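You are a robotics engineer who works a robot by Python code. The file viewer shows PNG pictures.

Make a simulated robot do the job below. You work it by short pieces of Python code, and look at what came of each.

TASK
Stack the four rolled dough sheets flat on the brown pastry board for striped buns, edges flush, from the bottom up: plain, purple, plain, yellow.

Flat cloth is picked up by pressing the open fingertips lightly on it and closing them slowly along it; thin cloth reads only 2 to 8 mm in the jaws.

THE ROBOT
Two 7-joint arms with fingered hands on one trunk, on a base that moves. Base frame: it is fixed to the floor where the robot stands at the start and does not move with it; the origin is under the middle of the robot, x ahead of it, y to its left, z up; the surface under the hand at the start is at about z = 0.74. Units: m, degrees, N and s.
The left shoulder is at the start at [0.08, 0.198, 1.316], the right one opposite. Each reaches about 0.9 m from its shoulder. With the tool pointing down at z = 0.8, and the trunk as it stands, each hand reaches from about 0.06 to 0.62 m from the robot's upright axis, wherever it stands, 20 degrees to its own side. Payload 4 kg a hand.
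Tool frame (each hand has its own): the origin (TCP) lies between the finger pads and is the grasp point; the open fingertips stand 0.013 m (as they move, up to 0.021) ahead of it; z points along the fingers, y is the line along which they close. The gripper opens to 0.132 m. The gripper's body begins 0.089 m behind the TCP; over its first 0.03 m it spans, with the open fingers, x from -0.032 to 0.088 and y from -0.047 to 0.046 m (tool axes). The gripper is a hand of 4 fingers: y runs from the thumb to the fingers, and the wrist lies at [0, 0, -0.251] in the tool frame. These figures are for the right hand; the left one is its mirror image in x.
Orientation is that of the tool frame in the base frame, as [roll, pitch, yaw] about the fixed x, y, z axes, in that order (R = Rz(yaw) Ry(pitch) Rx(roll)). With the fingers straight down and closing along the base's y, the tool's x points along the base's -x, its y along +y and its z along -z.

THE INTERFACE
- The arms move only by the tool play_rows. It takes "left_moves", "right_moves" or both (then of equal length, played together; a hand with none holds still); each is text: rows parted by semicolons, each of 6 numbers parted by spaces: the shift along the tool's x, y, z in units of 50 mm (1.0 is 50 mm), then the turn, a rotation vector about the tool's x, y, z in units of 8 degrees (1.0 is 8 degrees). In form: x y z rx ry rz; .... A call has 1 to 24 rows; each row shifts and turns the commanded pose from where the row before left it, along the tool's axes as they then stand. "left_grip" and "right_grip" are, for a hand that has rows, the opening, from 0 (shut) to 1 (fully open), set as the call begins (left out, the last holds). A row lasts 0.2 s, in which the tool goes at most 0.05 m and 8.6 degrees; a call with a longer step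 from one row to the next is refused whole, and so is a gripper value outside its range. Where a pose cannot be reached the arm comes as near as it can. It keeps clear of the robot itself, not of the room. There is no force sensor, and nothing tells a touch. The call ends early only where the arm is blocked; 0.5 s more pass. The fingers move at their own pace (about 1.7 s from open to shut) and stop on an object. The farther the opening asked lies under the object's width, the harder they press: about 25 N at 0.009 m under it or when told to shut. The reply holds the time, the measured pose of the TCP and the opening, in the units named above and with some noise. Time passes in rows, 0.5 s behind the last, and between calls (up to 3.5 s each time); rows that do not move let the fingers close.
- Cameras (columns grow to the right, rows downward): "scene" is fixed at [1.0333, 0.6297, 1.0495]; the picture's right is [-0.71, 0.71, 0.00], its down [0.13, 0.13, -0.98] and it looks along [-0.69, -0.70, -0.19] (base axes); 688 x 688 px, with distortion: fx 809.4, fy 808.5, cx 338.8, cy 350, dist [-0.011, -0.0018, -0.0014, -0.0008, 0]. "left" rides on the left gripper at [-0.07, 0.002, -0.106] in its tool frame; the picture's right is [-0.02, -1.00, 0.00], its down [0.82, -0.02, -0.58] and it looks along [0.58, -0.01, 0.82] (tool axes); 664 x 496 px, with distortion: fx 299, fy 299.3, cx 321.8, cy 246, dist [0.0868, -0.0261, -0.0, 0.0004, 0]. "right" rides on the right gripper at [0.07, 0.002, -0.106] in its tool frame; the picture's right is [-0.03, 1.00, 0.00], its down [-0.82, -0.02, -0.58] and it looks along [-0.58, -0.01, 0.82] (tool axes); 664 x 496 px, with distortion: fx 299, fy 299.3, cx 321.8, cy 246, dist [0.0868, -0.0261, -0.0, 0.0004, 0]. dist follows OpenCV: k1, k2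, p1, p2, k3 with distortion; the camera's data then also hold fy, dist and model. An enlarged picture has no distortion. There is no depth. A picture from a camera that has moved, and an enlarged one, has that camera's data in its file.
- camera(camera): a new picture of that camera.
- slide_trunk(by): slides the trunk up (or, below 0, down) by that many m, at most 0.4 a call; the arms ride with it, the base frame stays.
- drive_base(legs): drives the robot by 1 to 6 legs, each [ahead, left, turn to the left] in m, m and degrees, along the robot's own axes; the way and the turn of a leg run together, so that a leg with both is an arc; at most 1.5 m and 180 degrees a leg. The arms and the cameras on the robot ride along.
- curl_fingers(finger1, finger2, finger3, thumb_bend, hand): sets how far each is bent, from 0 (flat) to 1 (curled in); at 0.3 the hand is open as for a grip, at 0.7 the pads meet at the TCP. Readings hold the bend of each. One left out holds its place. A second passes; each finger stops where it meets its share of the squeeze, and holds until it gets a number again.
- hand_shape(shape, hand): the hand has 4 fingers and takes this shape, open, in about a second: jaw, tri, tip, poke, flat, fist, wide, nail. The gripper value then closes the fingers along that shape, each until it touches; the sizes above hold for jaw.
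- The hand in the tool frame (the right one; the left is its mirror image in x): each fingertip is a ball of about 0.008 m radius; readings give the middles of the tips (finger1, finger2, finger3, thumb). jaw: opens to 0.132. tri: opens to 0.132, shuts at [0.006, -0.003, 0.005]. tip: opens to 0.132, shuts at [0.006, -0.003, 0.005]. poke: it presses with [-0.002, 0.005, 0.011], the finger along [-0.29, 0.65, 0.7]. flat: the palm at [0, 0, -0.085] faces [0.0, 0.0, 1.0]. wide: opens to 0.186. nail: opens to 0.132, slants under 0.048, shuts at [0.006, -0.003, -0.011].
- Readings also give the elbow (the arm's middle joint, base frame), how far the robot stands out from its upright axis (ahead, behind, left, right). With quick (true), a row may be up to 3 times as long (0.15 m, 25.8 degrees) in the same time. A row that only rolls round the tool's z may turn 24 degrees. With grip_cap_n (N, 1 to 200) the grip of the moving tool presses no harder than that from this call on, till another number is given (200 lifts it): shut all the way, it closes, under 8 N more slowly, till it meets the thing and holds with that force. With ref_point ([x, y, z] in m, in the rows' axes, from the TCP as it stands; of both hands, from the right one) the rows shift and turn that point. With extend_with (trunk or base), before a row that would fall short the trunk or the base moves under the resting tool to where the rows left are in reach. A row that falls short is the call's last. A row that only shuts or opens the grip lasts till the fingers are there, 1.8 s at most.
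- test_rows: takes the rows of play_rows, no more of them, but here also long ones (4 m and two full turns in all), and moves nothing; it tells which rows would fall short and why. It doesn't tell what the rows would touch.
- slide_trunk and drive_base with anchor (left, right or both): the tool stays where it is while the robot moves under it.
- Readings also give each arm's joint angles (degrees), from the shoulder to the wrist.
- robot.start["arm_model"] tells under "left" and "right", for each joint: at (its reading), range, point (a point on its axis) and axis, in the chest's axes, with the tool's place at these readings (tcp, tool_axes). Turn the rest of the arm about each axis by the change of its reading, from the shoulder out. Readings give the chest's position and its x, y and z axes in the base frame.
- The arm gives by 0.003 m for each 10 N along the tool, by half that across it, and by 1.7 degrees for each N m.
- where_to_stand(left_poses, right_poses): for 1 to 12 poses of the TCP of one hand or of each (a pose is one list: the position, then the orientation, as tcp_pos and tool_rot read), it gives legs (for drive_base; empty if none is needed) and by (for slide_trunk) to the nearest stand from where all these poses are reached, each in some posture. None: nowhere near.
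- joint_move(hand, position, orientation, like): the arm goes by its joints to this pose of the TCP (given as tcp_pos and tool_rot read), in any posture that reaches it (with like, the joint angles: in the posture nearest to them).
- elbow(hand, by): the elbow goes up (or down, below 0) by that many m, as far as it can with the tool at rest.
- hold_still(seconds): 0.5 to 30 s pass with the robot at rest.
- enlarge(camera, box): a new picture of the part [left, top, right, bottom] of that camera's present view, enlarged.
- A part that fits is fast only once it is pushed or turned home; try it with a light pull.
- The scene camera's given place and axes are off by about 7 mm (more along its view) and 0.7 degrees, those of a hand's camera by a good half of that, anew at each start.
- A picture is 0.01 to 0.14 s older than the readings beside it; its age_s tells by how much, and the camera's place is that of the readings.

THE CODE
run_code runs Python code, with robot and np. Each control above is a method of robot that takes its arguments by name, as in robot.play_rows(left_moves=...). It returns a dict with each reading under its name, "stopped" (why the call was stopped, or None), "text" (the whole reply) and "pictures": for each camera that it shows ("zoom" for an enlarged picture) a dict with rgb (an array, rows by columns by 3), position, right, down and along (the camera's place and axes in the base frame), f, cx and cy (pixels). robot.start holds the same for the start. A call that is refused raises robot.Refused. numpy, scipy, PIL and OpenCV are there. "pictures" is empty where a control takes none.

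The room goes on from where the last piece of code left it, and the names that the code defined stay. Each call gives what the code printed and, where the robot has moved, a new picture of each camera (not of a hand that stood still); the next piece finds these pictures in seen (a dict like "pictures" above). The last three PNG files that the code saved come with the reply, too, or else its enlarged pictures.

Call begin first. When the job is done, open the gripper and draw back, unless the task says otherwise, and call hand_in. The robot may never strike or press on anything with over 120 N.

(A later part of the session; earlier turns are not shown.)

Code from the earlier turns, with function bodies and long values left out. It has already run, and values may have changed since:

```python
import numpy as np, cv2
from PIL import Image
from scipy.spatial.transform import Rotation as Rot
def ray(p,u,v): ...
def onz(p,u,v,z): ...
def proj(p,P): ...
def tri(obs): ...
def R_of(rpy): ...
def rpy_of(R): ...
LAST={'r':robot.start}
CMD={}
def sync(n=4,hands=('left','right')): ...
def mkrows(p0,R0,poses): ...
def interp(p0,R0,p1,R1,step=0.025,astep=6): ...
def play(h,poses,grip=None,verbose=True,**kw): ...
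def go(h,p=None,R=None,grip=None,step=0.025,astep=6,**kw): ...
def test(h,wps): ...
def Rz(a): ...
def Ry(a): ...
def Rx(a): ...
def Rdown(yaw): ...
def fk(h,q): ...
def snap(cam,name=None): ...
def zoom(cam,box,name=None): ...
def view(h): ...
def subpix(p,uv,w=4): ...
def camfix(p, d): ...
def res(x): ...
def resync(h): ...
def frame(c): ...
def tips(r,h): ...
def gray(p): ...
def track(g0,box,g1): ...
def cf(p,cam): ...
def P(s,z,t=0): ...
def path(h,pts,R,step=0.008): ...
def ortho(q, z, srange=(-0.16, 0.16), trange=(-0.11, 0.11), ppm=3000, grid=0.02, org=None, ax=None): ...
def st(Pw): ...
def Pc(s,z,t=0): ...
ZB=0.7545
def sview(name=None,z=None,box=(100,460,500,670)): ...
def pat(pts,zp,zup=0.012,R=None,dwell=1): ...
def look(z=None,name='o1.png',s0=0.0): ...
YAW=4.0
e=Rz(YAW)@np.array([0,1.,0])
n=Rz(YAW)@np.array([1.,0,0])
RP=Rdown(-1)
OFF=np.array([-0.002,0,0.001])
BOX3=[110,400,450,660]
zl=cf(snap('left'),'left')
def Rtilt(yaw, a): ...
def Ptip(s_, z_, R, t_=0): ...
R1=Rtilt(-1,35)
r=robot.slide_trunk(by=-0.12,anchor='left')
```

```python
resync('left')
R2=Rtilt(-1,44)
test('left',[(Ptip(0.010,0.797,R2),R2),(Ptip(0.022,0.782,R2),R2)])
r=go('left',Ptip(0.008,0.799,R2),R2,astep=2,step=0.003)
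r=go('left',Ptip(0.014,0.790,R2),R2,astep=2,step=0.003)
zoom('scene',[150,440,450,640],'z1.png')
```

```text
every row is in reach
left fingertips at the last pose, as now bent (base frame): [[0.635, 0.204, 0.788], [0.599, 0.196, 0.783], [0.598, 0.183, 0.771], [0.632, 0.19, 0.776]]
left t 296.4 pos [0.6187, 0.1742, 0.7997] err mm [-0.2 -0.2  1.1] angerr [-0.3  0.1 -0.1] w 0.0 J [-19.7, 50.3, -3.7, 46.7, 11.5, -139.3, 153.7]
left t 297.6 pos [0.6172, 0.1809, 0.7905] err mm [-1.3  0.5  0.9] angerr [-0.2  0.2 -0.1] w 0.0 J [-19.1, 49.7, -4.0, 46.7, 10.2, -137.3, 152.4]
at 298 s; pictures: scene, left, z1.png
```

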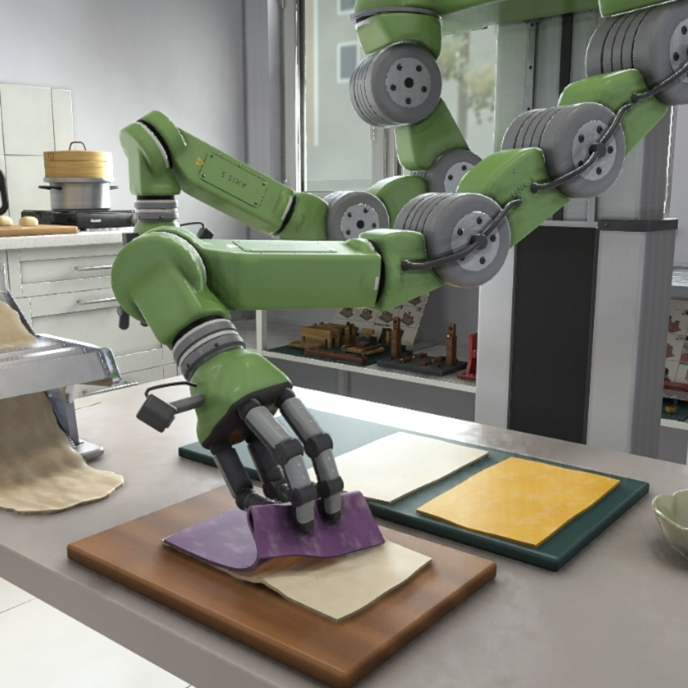

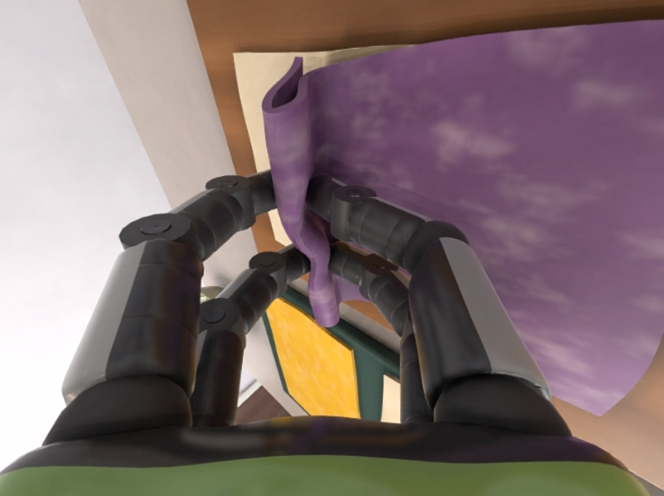

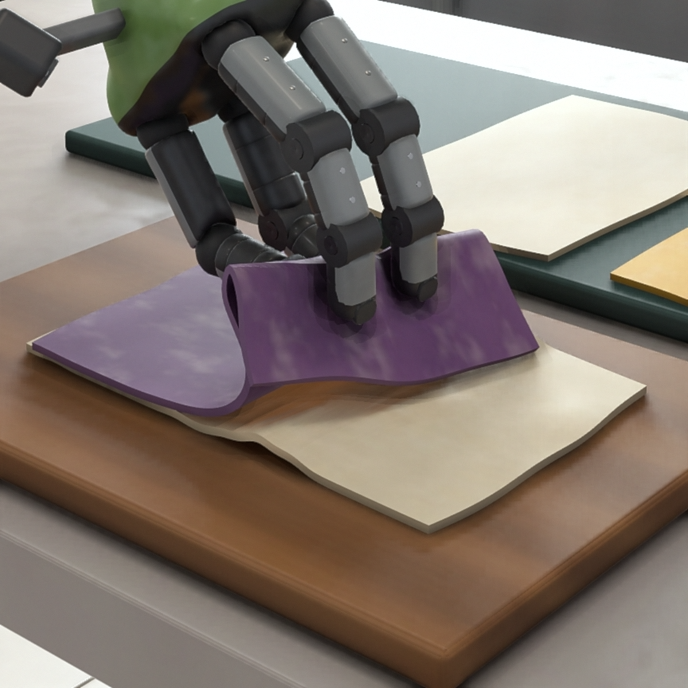

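```python
r=go('left',Ptip(0.018,0.784,R2),R2,astep=2,step=0.002)
BOX4=[150,440,450,640]
zoom('scene',BOX4,'z1.png')
R3=Rtilt(-1,28)
r=go('left',Ptip(0.021,0.779,R3),R3,astep=2,step=0.002)
zoom('scene',BOX4,'z2.png')
```

```text
left t 298.7 pos [0.617, 0.1836, 0.7842] err mm [-1.2 -0.8  0.6] angerr [-0.2  0.1 -0.1] w 0.0 J [-18.8, 49.1, -4.3, 46.9, 9.3, -136.0, 151.6]
left t 300.8 pos [0.6172, 0.1884, 0.7806] err mm [-0.7 -0.1  1.2] angerr [-0.1  0.1  0. ] w 0.0 J [-13.1, 41.2, 2.3, 58.8, 25.8, -140.0, 148.2]
at 301 s; pictures: scene, left, z1.png, z2.png
```

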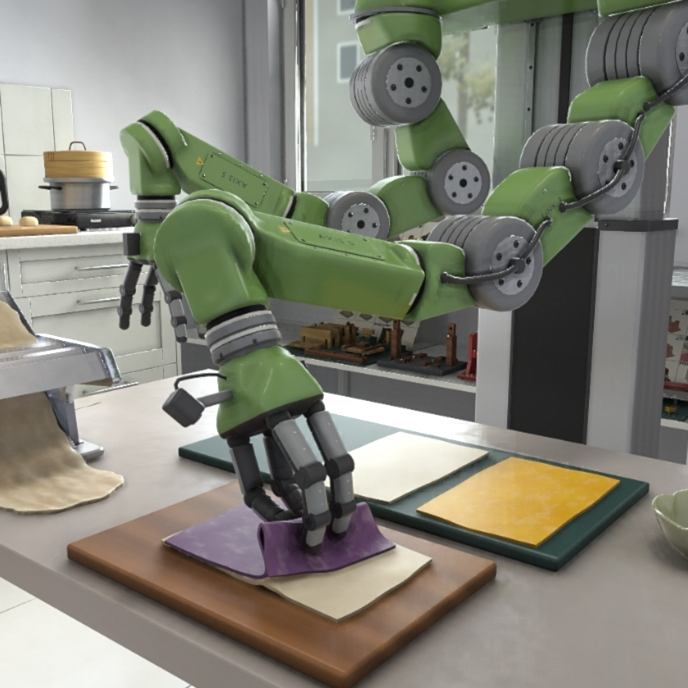

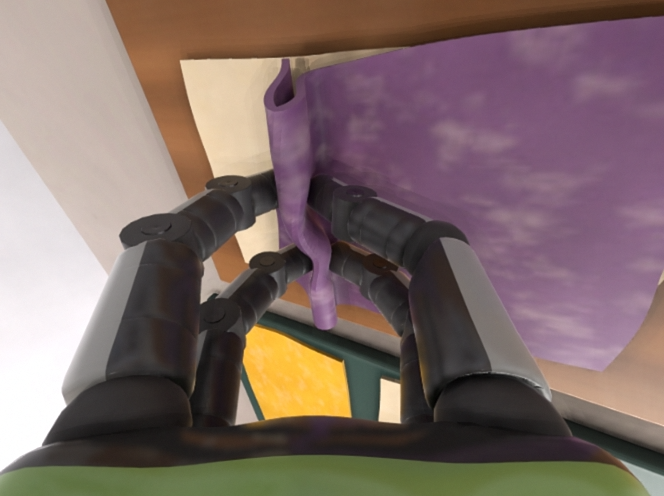

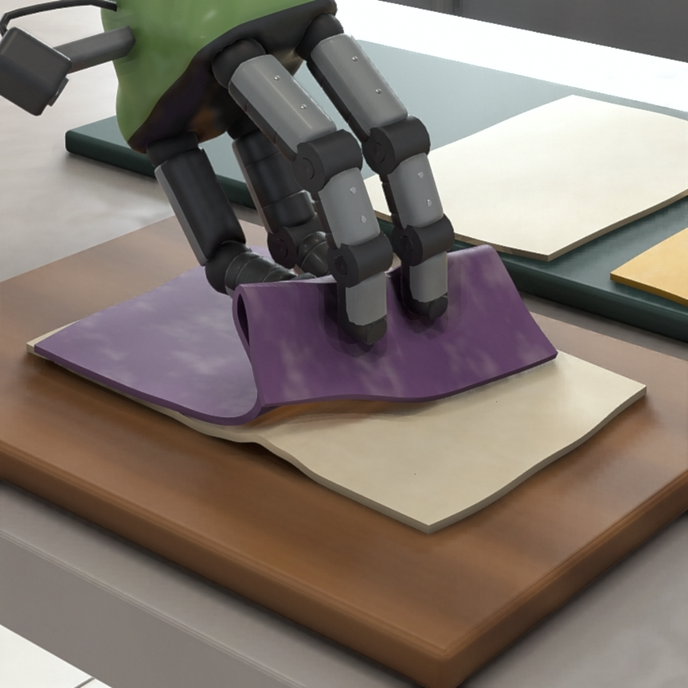

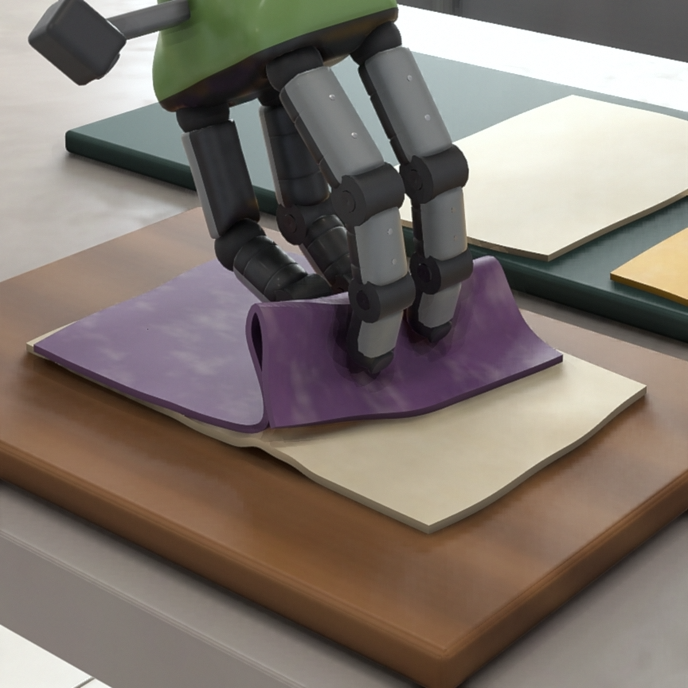

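```python
R4=Rtilt(-1,14)
r=go('left',Ptip(0.021,0.7755,R4),R4,astep=2,step=0.002)
r=go('left',Ptip(0.020,0.772,RP),RP,astep=2,step=0.002);print(r['left_fingertips'])
zoom('scene',BOX4,'z1.png')
r=go('left',Ptip(0.030,0.772,RP),RP,grip=0.18,step=0.005,grip_cap_n=200);print(r['left_fingertips'])
zoom('scene',BOX4,'z2.png')
```

```text
left t 303.0 pos [0.6163, 0.1912, 0.7772] err mm [-1.6  1.6  0.8] angerr [ 0.1 -0.1  0.2] w 0.0 J [-7.1, 36.3, 7.0, 64.5, 40.5, -141.6, 146.8]
left t 304.8 pos [0.6166, 0.1906, 0.777] err mm [-1.2  0.8  4. ] angerr [ 0.1 -0.   0.2] w 0.0 J [-0.7, 33.8, 9.7, 65.9, 54.5, -140.8, 144.5]
[[-0.0178, 0.0155, 0.005], [0.0177, 0.0051, 0.0061], [0.0181, -0.0116, 0.0047], [-0.0174, -0.0037, 0.0061]]
left t 305.6 pos [0.6174, 0.2001, 0.7746] err mm [0.3 0.3 1.6] angerr [-0.2  0.   0.4] w 0.0258 J [0.4, 33.6, 9.8, 65.8, 54.6, -140.6, 143.3]
[[-0.018, 0.0196, 0.0054], [0.0178, 0.0197, 0.0049], [0.0172, -0.0198, 0.005], [-0.0179, -0.0211, 0.0049]]
at 306 s; pictures: scene, left, z1.png, z2.png
```

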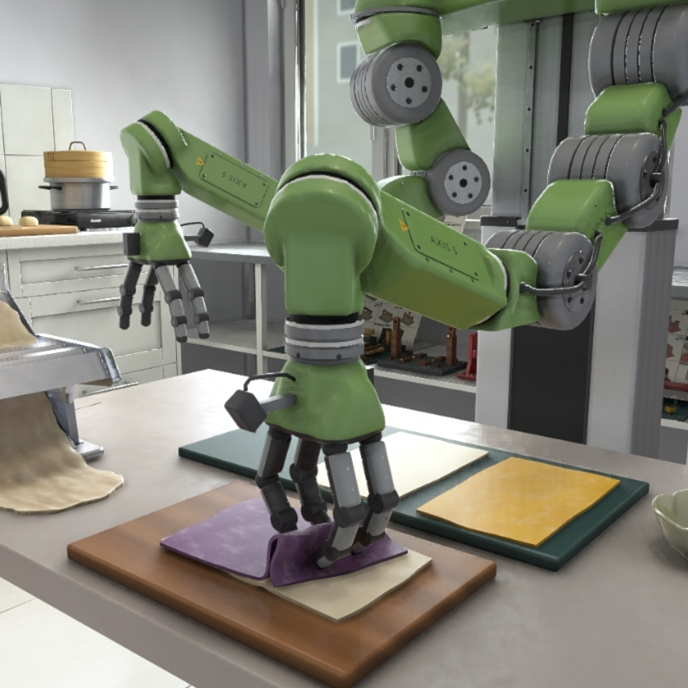

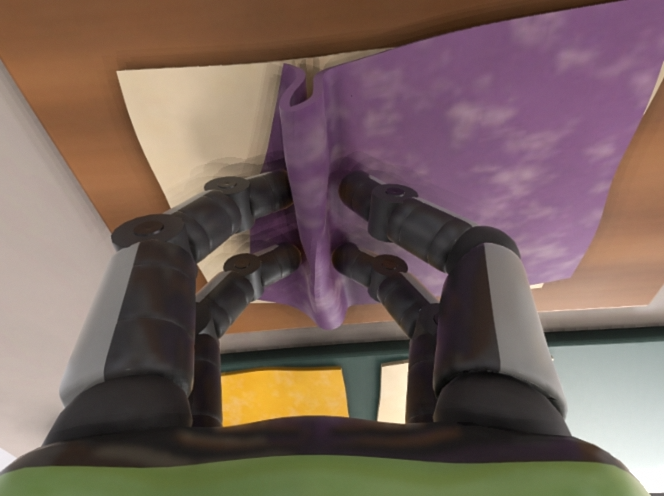

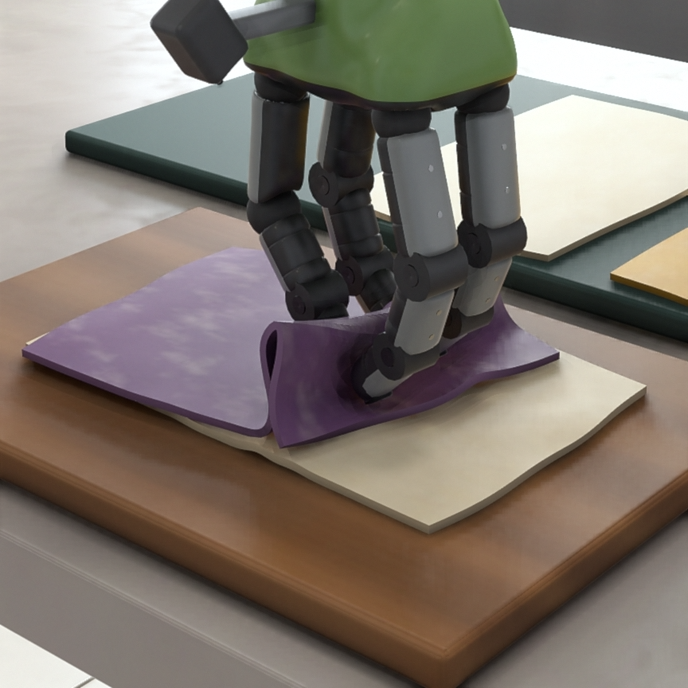

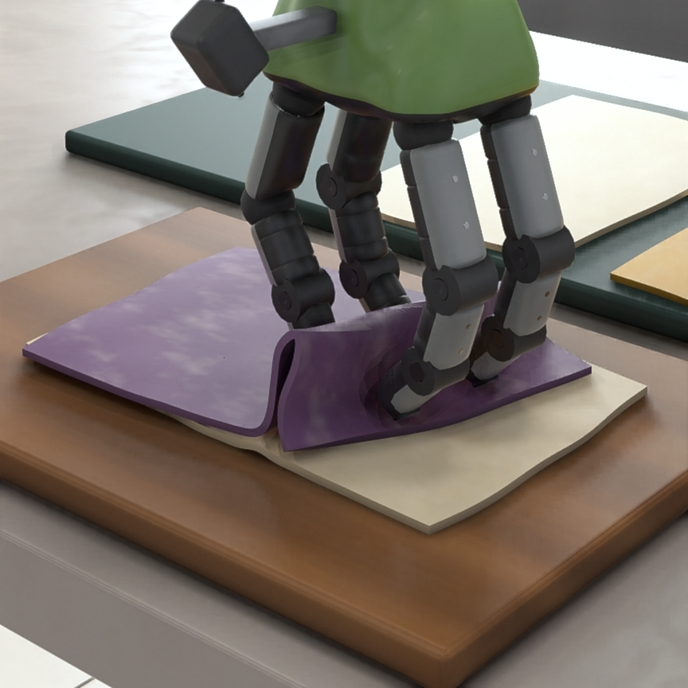

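```python
r=go('left',Ptip(0.041,0.772,RP),RP,grip=0.35,step=0.006);print(r['left_fingertips'])
zoom('scene',BOX4,'z1.png')
r=go('left',Ptip(0.051,0.772,RP),RP,grip=0.50,step=0.005);print(r['left_fingertips'])
zoom('scene',BOX4,'z2.png')
```

```text
left t 307.5 pos [0.6141, 0.21, 0.7746] err mm [-2.3 -0.8  1.6] angerr [-0.2 -0.1  0.4] w 0.0472 J [1.5, 33.1, 10.1, 66.2, 54.8, -140.9, 142.4]
[[-0.0175, 0.0318, 0.0046], [0.0173, 0.0331, 0.005], [0.0183, -0.0312, 0.0048], [-0.0179, -0.0315, 0.0053]]
left t 308.5 pos [0.6157, 0.2211, 0.7728] err mm [ 0.   0.3 -0.2] angerr [-0.2  0.   0.4] w 0.0664 J [2.6, 33.3, 10.1, 65.9, 54.7, -140.8, 141.3]
[[-0.0175, 0.0407, 0.0048], [0.0178, 0.0411, 0.0048], [0.0173, -0.0434, 0.0051], [-0.018, -0.0404, 0.0051]]
at 309 s; pictures: scene, left, z1.png, z2.png
```

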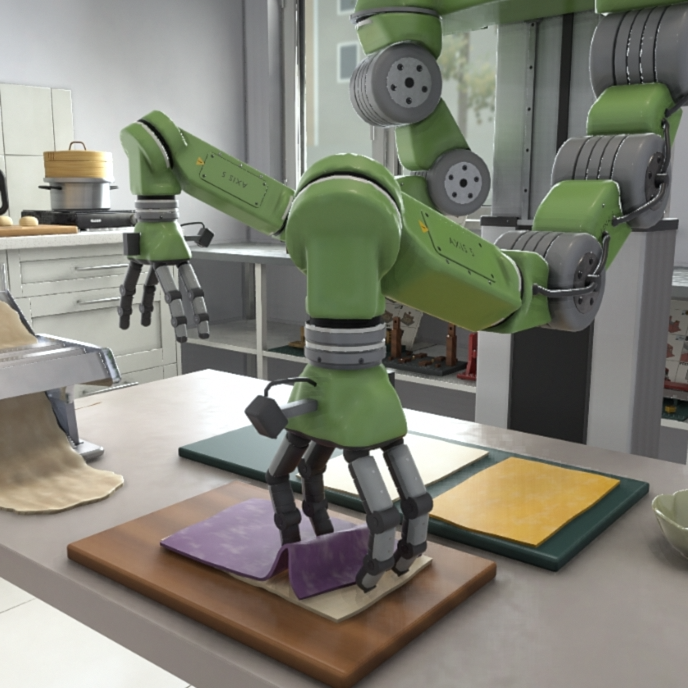

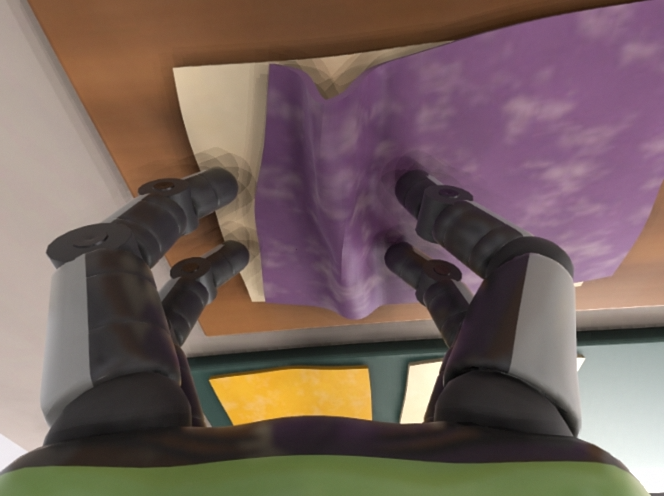

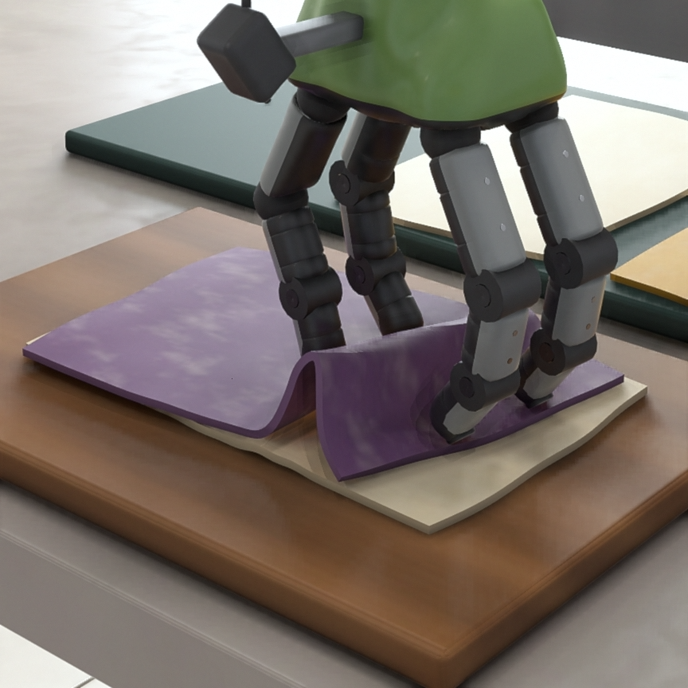

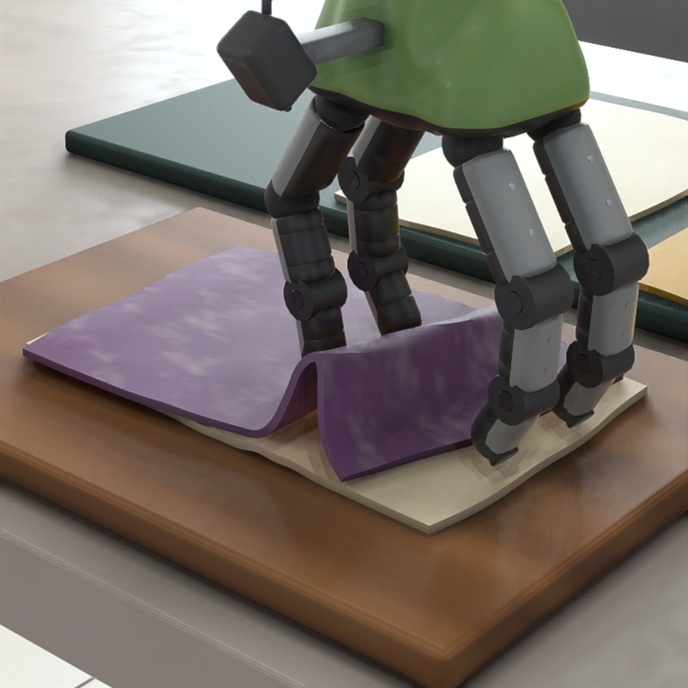

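```python
r=go('left',CMD['left'][0]+[0,0,0.04],step=0.006)
zl=look(z=ZB+0.006)
b=sview('o2.png',z=ZB+0.006,box=(90,460,490,670))
zoom('scene',BOX4,'z1.png')
```

```text
left t 310.2 pos [0.6137, 0.2205, 0.8134] err mm [-2.  -0.3  0.4] angerr [-0.1 -0.1  0.4] w 0.0663 J [2.7, 31.7, 18.1, 64.6, 63.4, -151.7, 149.9]
left t 311.5 pos [0.6237, 0.1708, 0.8665] err mm [-1.5  0.6  1.5] angerr [ 0.1  0.1 -0.3] w 0.131 J [-2.8, 31.1, 29.1, 55.0, 65.5, -154.4, 162.1]
at 311 s; pictures: scene, left, o1.png, o2.png, z1.png
```

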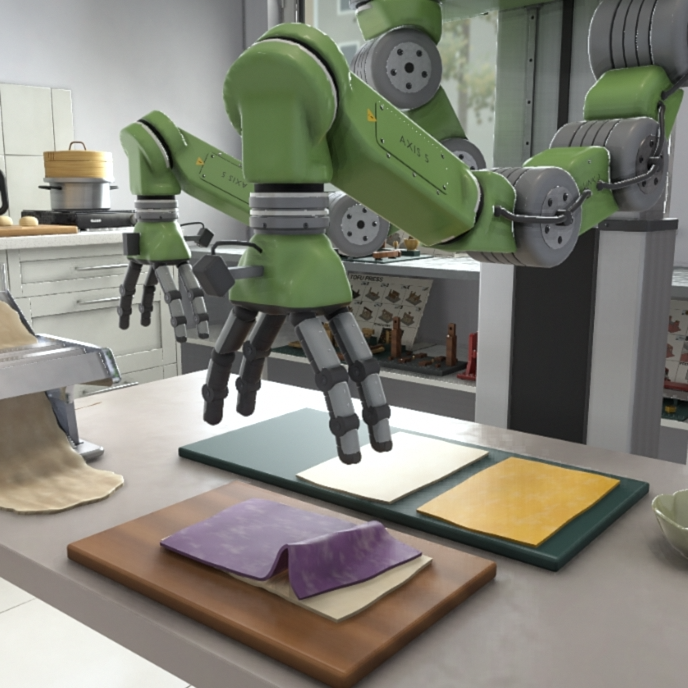

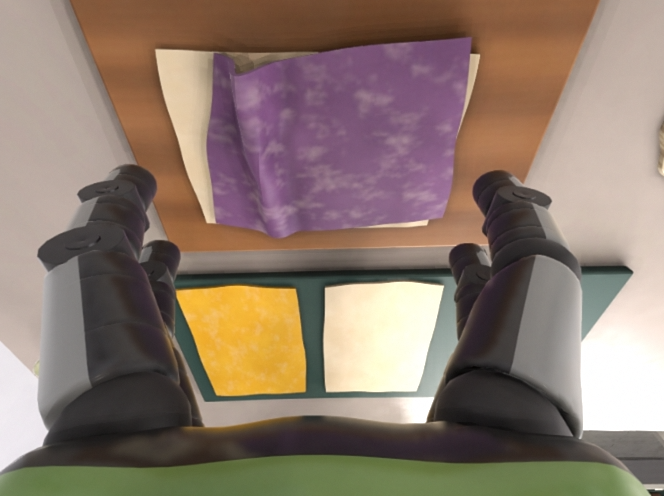

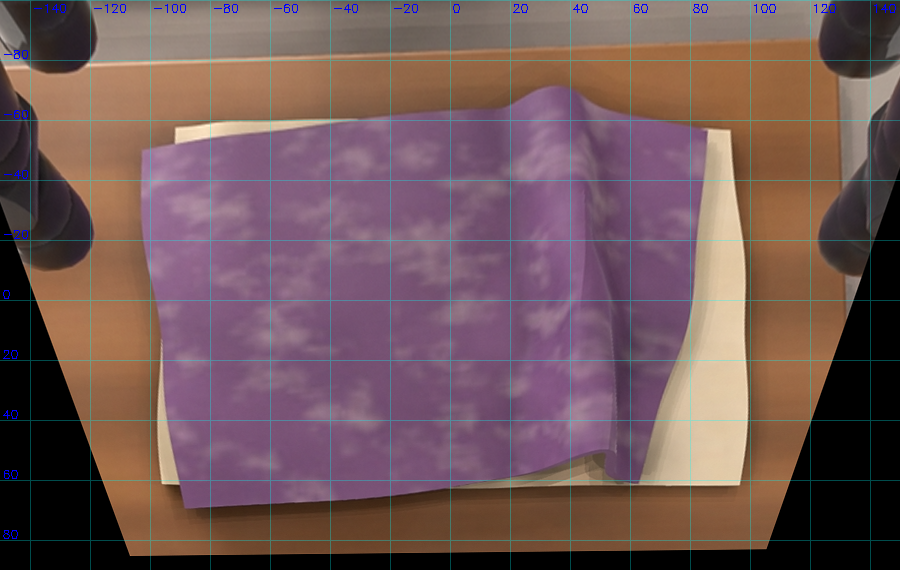

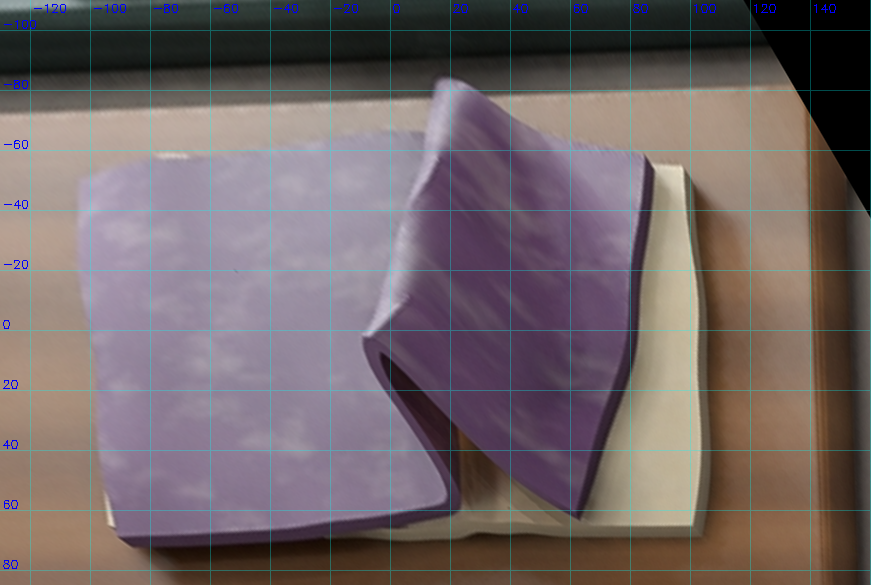

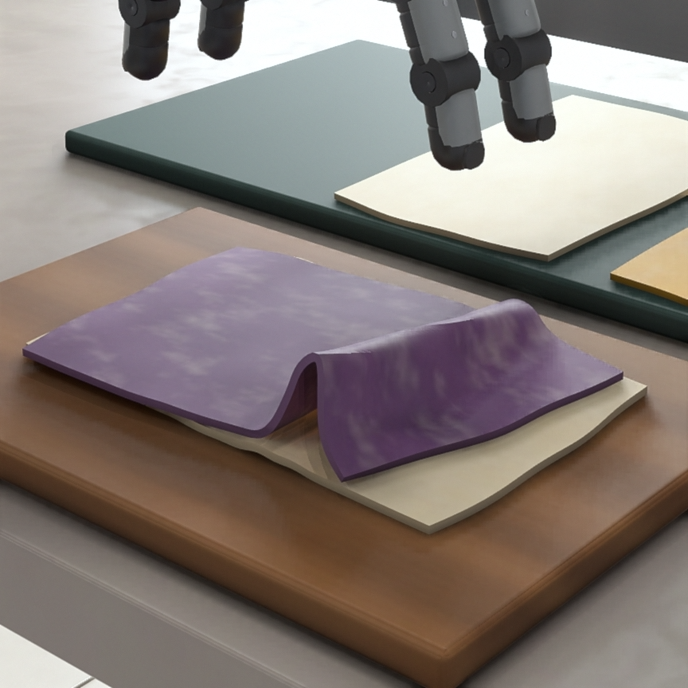

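```python
def Pc(s,z,t=0): return P(s,z,t)+np.array([0.001,0,0])
r=go('left',Pc(0.023,0.81,0.0),Rdown(YAW+3),grip=0.55,step=0.015)
r=go('left')
r=go('left',Pc(0.024,0.780,0.0),step=0.006)
r=go('left',Pc(0.024,0.7715,0.0),step=0.003);print(r['left_fingertips'])
zoom('scene',BOX4,'z1.png')
r=go('left',Pc(0.034,0.7715,0.0),grip=0.70,step=0.005);print(r['left_fingertips'])
robot.hold_still(seconds=1)
zoom('scene',BOX4,'z2.png')
```

```text
left t 312.7 pos [0.6208, 0.1932, 0.8087] err mm [ 0.2  0.4 -1.3] angerr [ 0.1  0.3 -0.2] w 0.081 J [-0.4, 30.9, 20.0, 58.5, 54.7, -141.1, 152.1]
left t 313.3 pos [0.6203, 0.1929, 0.8088] err mm [-0.3  0.1 -1.2] angerr [ 0.1  0.3 -0.2] w 0.0723 J [-0.5, 30.7, 20.1, 58.6, 54.8, -141.3, 152.3]
left t 314.9 pos [0.6181, 0.1931, 0.7809] err mm [-2.5 -0.7  0.9] angerr [ 0.1  0.4 -0.2] w 0.0727 J [-0.4, 31.4, 15.7, 59.8, 51.3, -136.4, 148.6]
left t 316.0 pos [0.6184, 0.1942, 0.7741] err mm [-2.2  0.4  2.6] angerr [ 0.1  0.3 -0.2] w 0.0726 J [-0.3, 31.5, 14.7, 59.6, 49.9, -134.4, 147.2]
[[-0.0179, 0.0439, 0.004], [0.0181, 0.0438, 0.0049], [0.0179, -0.0443, 0.005], [-0.0174, -0.0444, 0.0063]]
left t 317.0 pos [0.6174, 0.2039, 0.7734] err mm [-2.5  0.1  1.9] angerr [-0.   0.3 -0.2] w 0.0979 J [0.8, 31.1, 15.0, 59.9, 50.1, -134.6, 146.2]
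[[-0.0177, 0.0579, 0.0047], [0.0175, 0.057, 0.0047], [0.0184, -0.0603, 0.0058], [-0.0176, -0.0546, 0.0055]]
at 318 s; pictures: scene, left, z1.png, z2.png
```

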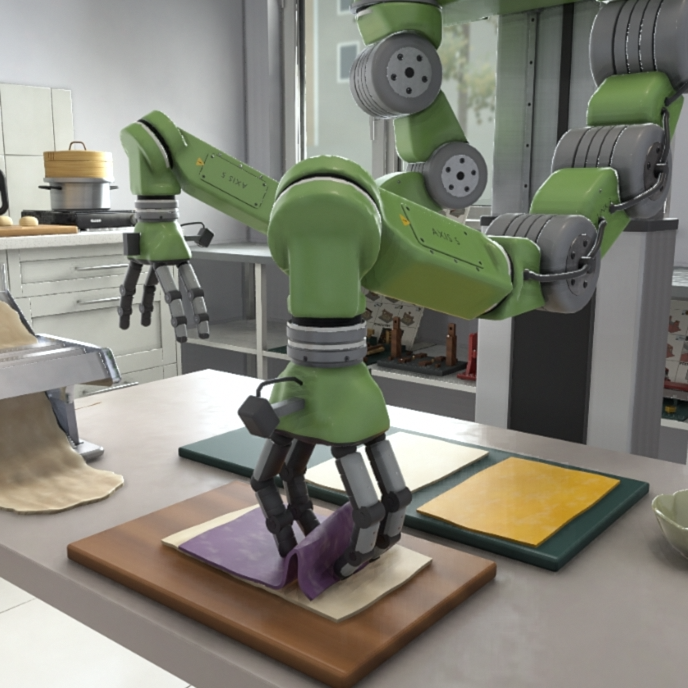

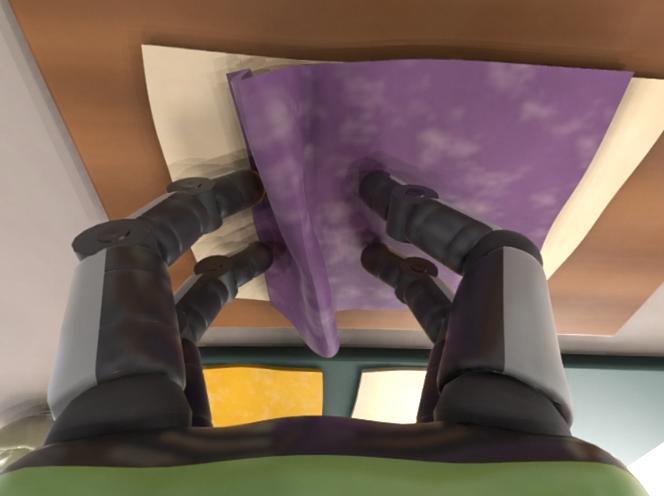

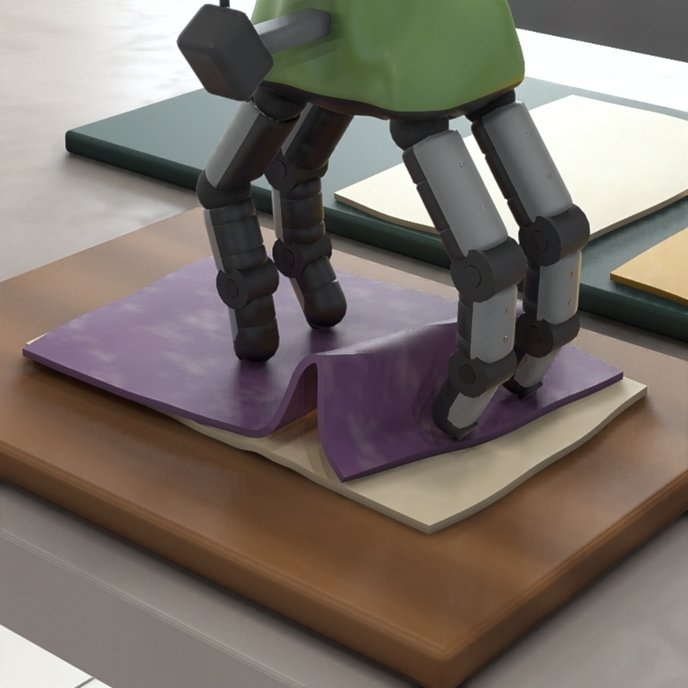

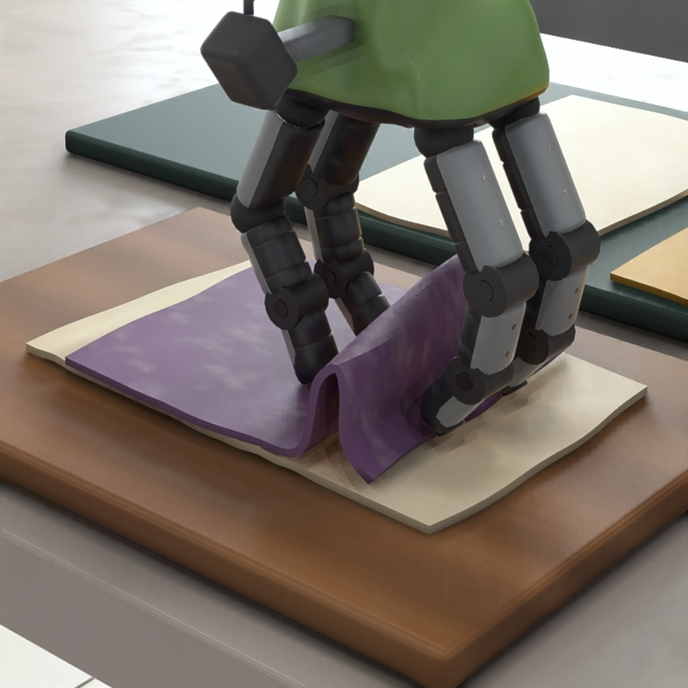

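```python
r=go('left',CMD['left'][0]+[0,0,0.008],step=0.008,grip_cap_n=1);print(r['left_fingertips'])
r=go('left',CMD['left'][0]+[0,0,0.04],step=0.008);print(r['left_fingertips'])
zl=look(z=ZB+0.006)
zoom('scene',BOX4,'z1.png')
```

```text
left t 319.1 pos [0.6177, 0.2052, 0.781] err mm [-2.2  1.4  1.5] angerr [ 0.1  0.3 -0.2] w 0.0578 J [0.8, 31.0, 16.2, 59.8, 51.2, -136.3, 147.3]
[[-0.0179, 0.0385, 0.006], [0.0181, 0.0372, 0.0056], [0.0177, -0.0374, 0.0059], [-0.0179, -0.0363, 0.0053]]
left t 321.0 pos [0.6179, 0.2052, 0.8229] err mm [-2.   1.4  3.4] angerr [ 0.1  0.3 -0.2] w 0.0921 J [0.7, 30.4, 23.5, 58.8, 60.2, -148.1, 156.4]
[[-0.0179, 0.0545, 0.0063], [0.0181, 0.0538, 0.0065], [0.0177, -0.0545, 0.0059], [-0.0179, -0.0542, 0.0057]]
left t 322.0 pos [0.6266, 0.1719, 0.8655] err mm [-0.6  1.7  0.5] angerr [0.3 0.3 0.2] w 0.1312 J [-2.8, 31.1, 31.5, 51.3, 62.7, -151.3, 159.7]
at 322 s; pictures: scene, left, o1.png, z1.png
```

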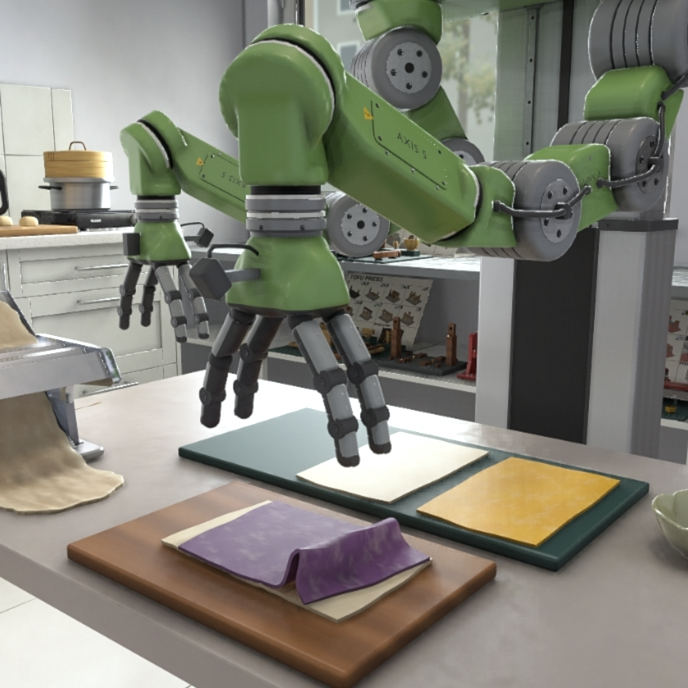

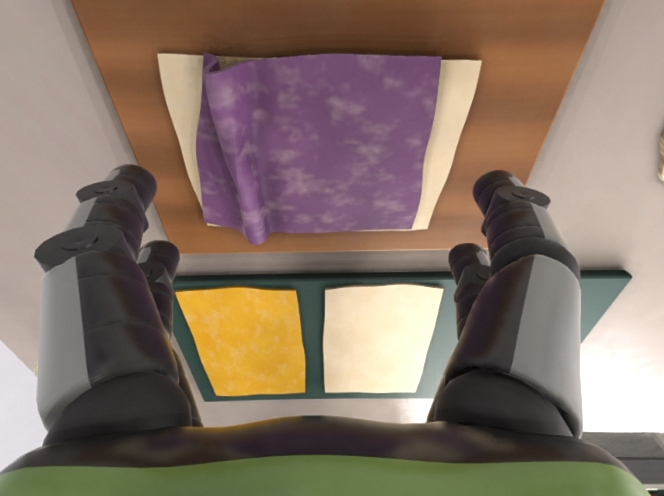

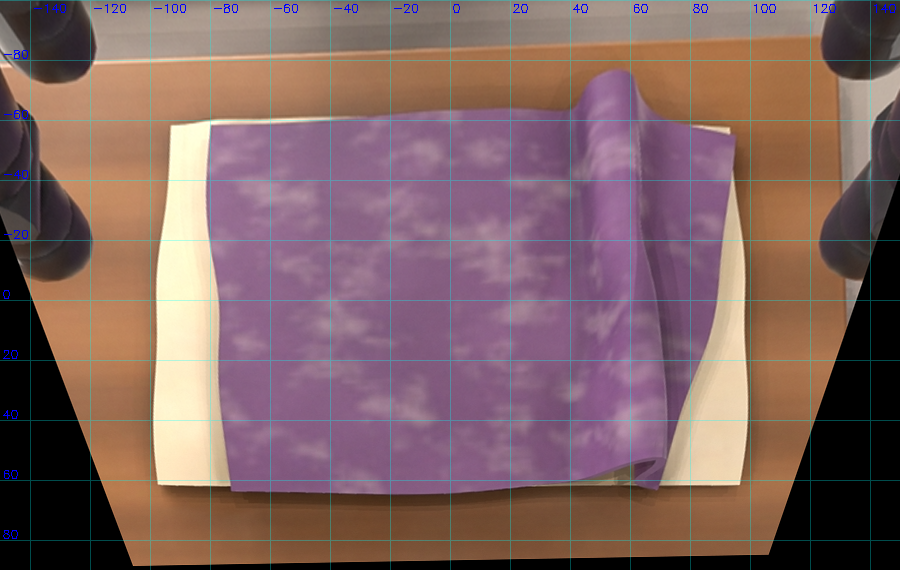

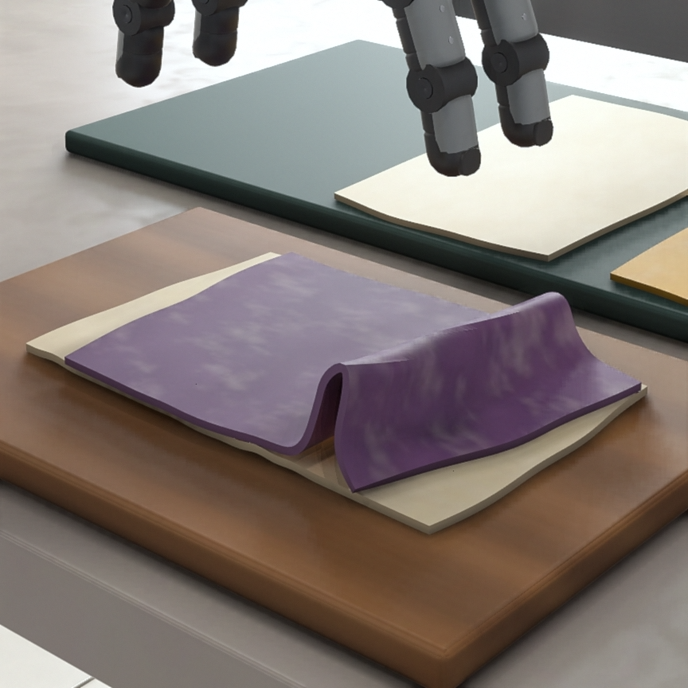

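```python
r=go('left',Pc(0.039,0.815,-0.004),Rdown(YAW+2),step=0.015,grip_cap_n=30)
def curl(a,b=None,c=None,d=None,h='left'):
    kw={k:v for k,v in zip(['finger1','finger2','finger3','thumb_bend'],[a,b,c,d]) if v is not None}
    r=robot.curl_fingers(hand=h,**kw);LAST['r']=r
    print(r['t'],r[h+'_bend'],np.round(np.array(r[h+'_fingertips'])[:,1:]*1000,1).tolist(),r[h+'_tcp_pos']);return r
curl(0.505,0.505,0.505,0.505)
curl(None,None,0.44,0.44)
curl(None,None,0.38,0.38)
curl(0.505,0.505,0.505,0.505)
r=go('left',Pc(0.039,0.805,-0.004));print(r['left_fingertips'])
```

```text
left t 323.6 pos [0.615, 0.2074, 0.815] err mm [-0.5 -1.1  0. ] angerr [-0.1  0.4 -0.2] w 0.131 J [1.1, 27.7, 25.8, 56.3, 55.8, -142.4, 150.4]
324.8 [0.42, 0.41, 0.42, 0.39] [[53.8, 8.6], [55.0, 7.7], [-53.3, 7.8], [-49.7, 7.9]] [0.6155, 0.2077, 0.8153]
325.8 [0.5, 0.5, 0.44, 0.45] [[41.2, 4.4], [41.5, 5.1], [-51.3, 4.8], [-51.5, 5.3]] [0.6155, 0.2077, 0.8154]
326.6 [0.5, 0.5, 0.38, 0.4] [[41.2, 4.4], [41.5, 5.1], [-61.3, 5.6], [-61.7, 4.5]] [0.6155, 0.2077, 0.8154]
327.5 [0.5, 0.5, 0.5, 0.51] [[41.2, 4.4], [41.5, 5.1], [-41.9, 5.9], [-40.9, 6.2]] [0.6155, 0.2077, 0.8154]
left t 328.1 pos [0.6136, 0.2073, 0.8067] err mm [-1.9 -1.2  1.7] angerr [-0.   0.3 -0.2] w 0.0673 J [1.2, 28.1, 24.1, 57.7, 55.9, -142.4, 150.4]
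[[-0.0173, 0.0412, 0.0044], [0.0175, 0.0415, 0.0051], [0.0182, -0.0408, 0.0056], [-0.0183, -0.0409, 0.0062]]
at 328 s; pictures: scene, left
```

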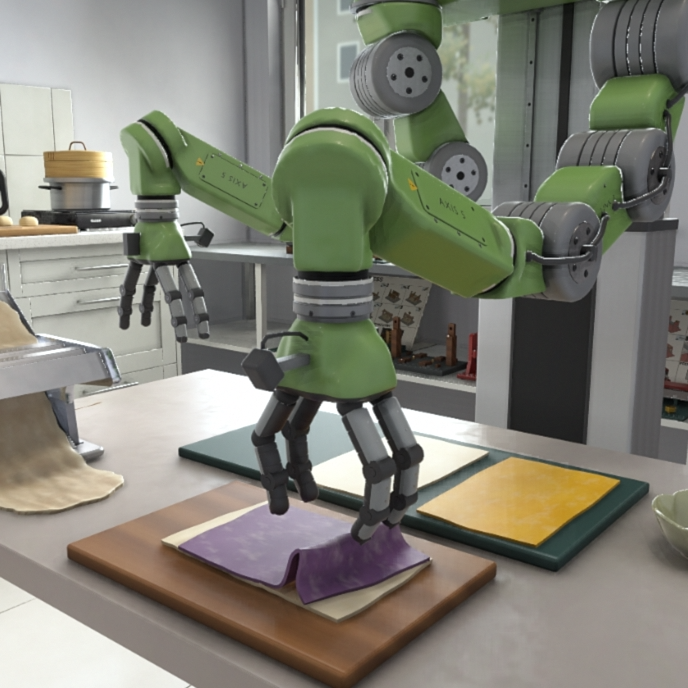

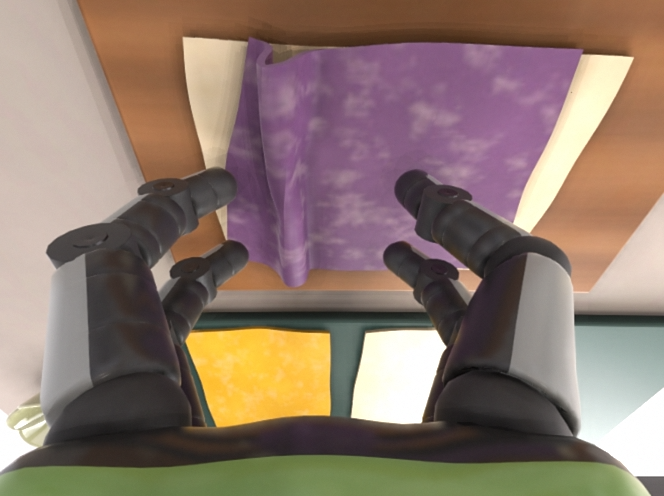

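```python
r=go('left',Pc(0.041,0.782,-0.004),step=0.006)
r=go('left',Pc(0.040,0.7712,-0.004),step=0.003);print(r['left_fingertips'])
zoom('scene',BOX4,'z1.png')
curl(None,None,0.455,0.445)
zoom('scene',BOX4,'z2.png')
curl(None,None,0.41,0.39)
zoom('scene',BOX4,'z3.png')
```

```text
left t 329.4 pos [0.6143, 0.2102, 0.7834] err mm [-1.1 -0.3  1.4] angerr [-0.1  0.3 -0.2] w 0.0673 J [1.5, 29.0, 20.2, 59.0, 53.3, -138.9, 147.5]
left t 330.5 pos [0.6149, 0.2097, 0.7731] err mm [-0.6  0.2  1.9] angerr [-0.1  0.3 -0.2] w 0.0672 J [1.3, 29.4, 18.6, 58.6, 51.2, -136.0, 145.5]
[[-0.0173, 0.0412, 0.0044], [0.0175, 0.0415, 0.0051], [0.0182, -0.0408, 0.0056], [-0.0183, -0.0409, 0.0062]]
331.3 [0.5, 0.5, 0.47, 0.46] [[41.2, 4.4], [41.5, 5.1], [-47.4, 6.7], [-49.7, 6.0]] [0.6153, 0.2102, 0.773]
332.2 [0.5, 0.5, 0.42, 0.44] [[41.2, 4.4], [41.5, 5.1], [-54.3, 5.8], [-59.1, 6.3]] [0.6153, 0.2101, 0.773]
at 332 s; pictures: scene, left, z1.png, z2.png, z3.png
```

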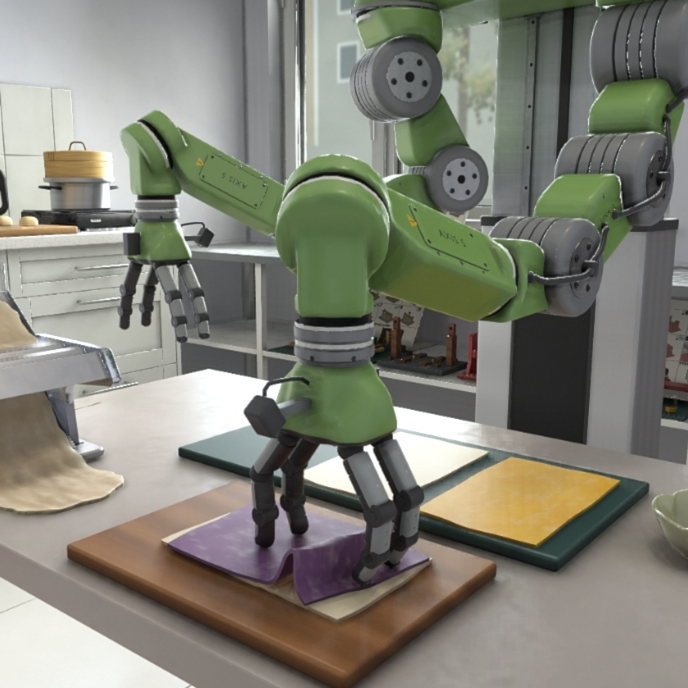

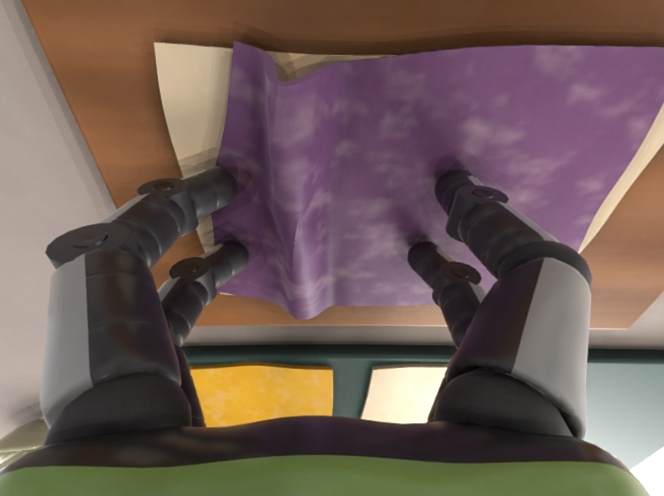

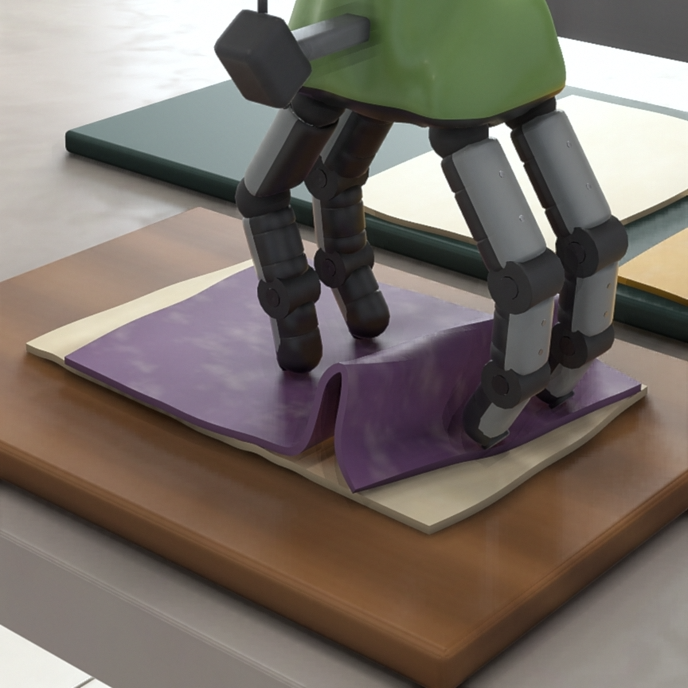

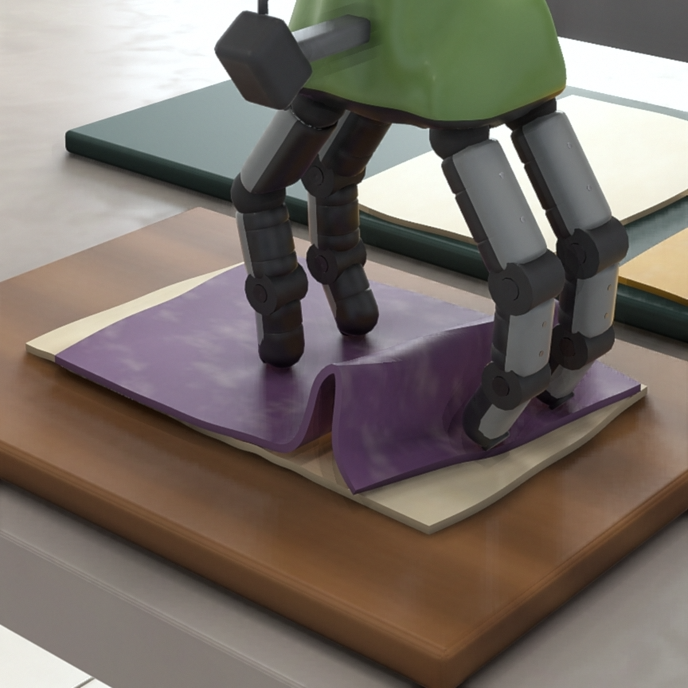

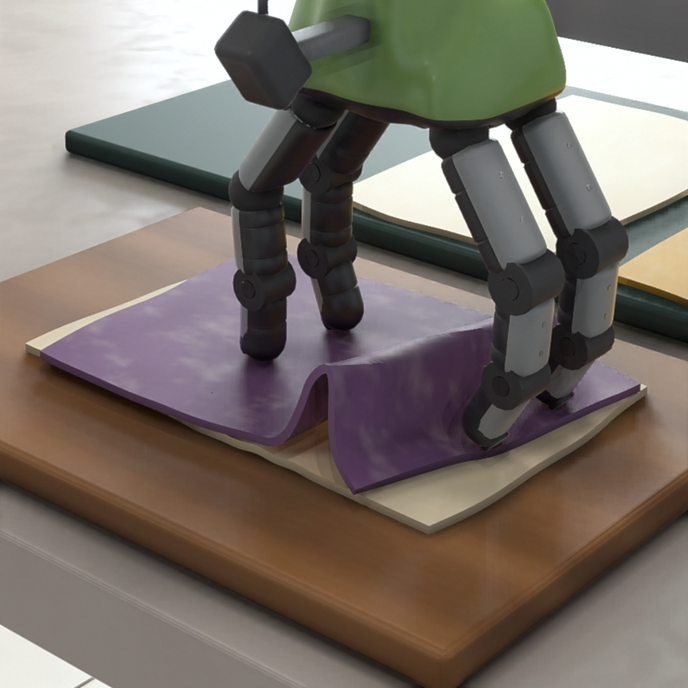

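```python
curl(None,None,0.385,0.345)
zoom('scene',BOX4,'z1.png')
curl(0.45,0.49,None,None)
zoom('scene',BOX4,'z2.png')
```

```text
333.1 [0.5, 0.5, 0.39, 0.35] [[41.2, 4.4], [41.5, 5.1], [-59.6, 6.7], [-70.0, 5.9]] [0.6153, 0.2101, 0.7729]
334.0 [0.46, 0.49, 0.39, 0.36] [[47.6, 5.6], [42.2, 5.1], [-59.6, 6.7], [-68.8, 4.6]] [0.6142, 0.2088, 0.7727]
at 334 s; pictures: scene, left, z1.png, z2.png
```

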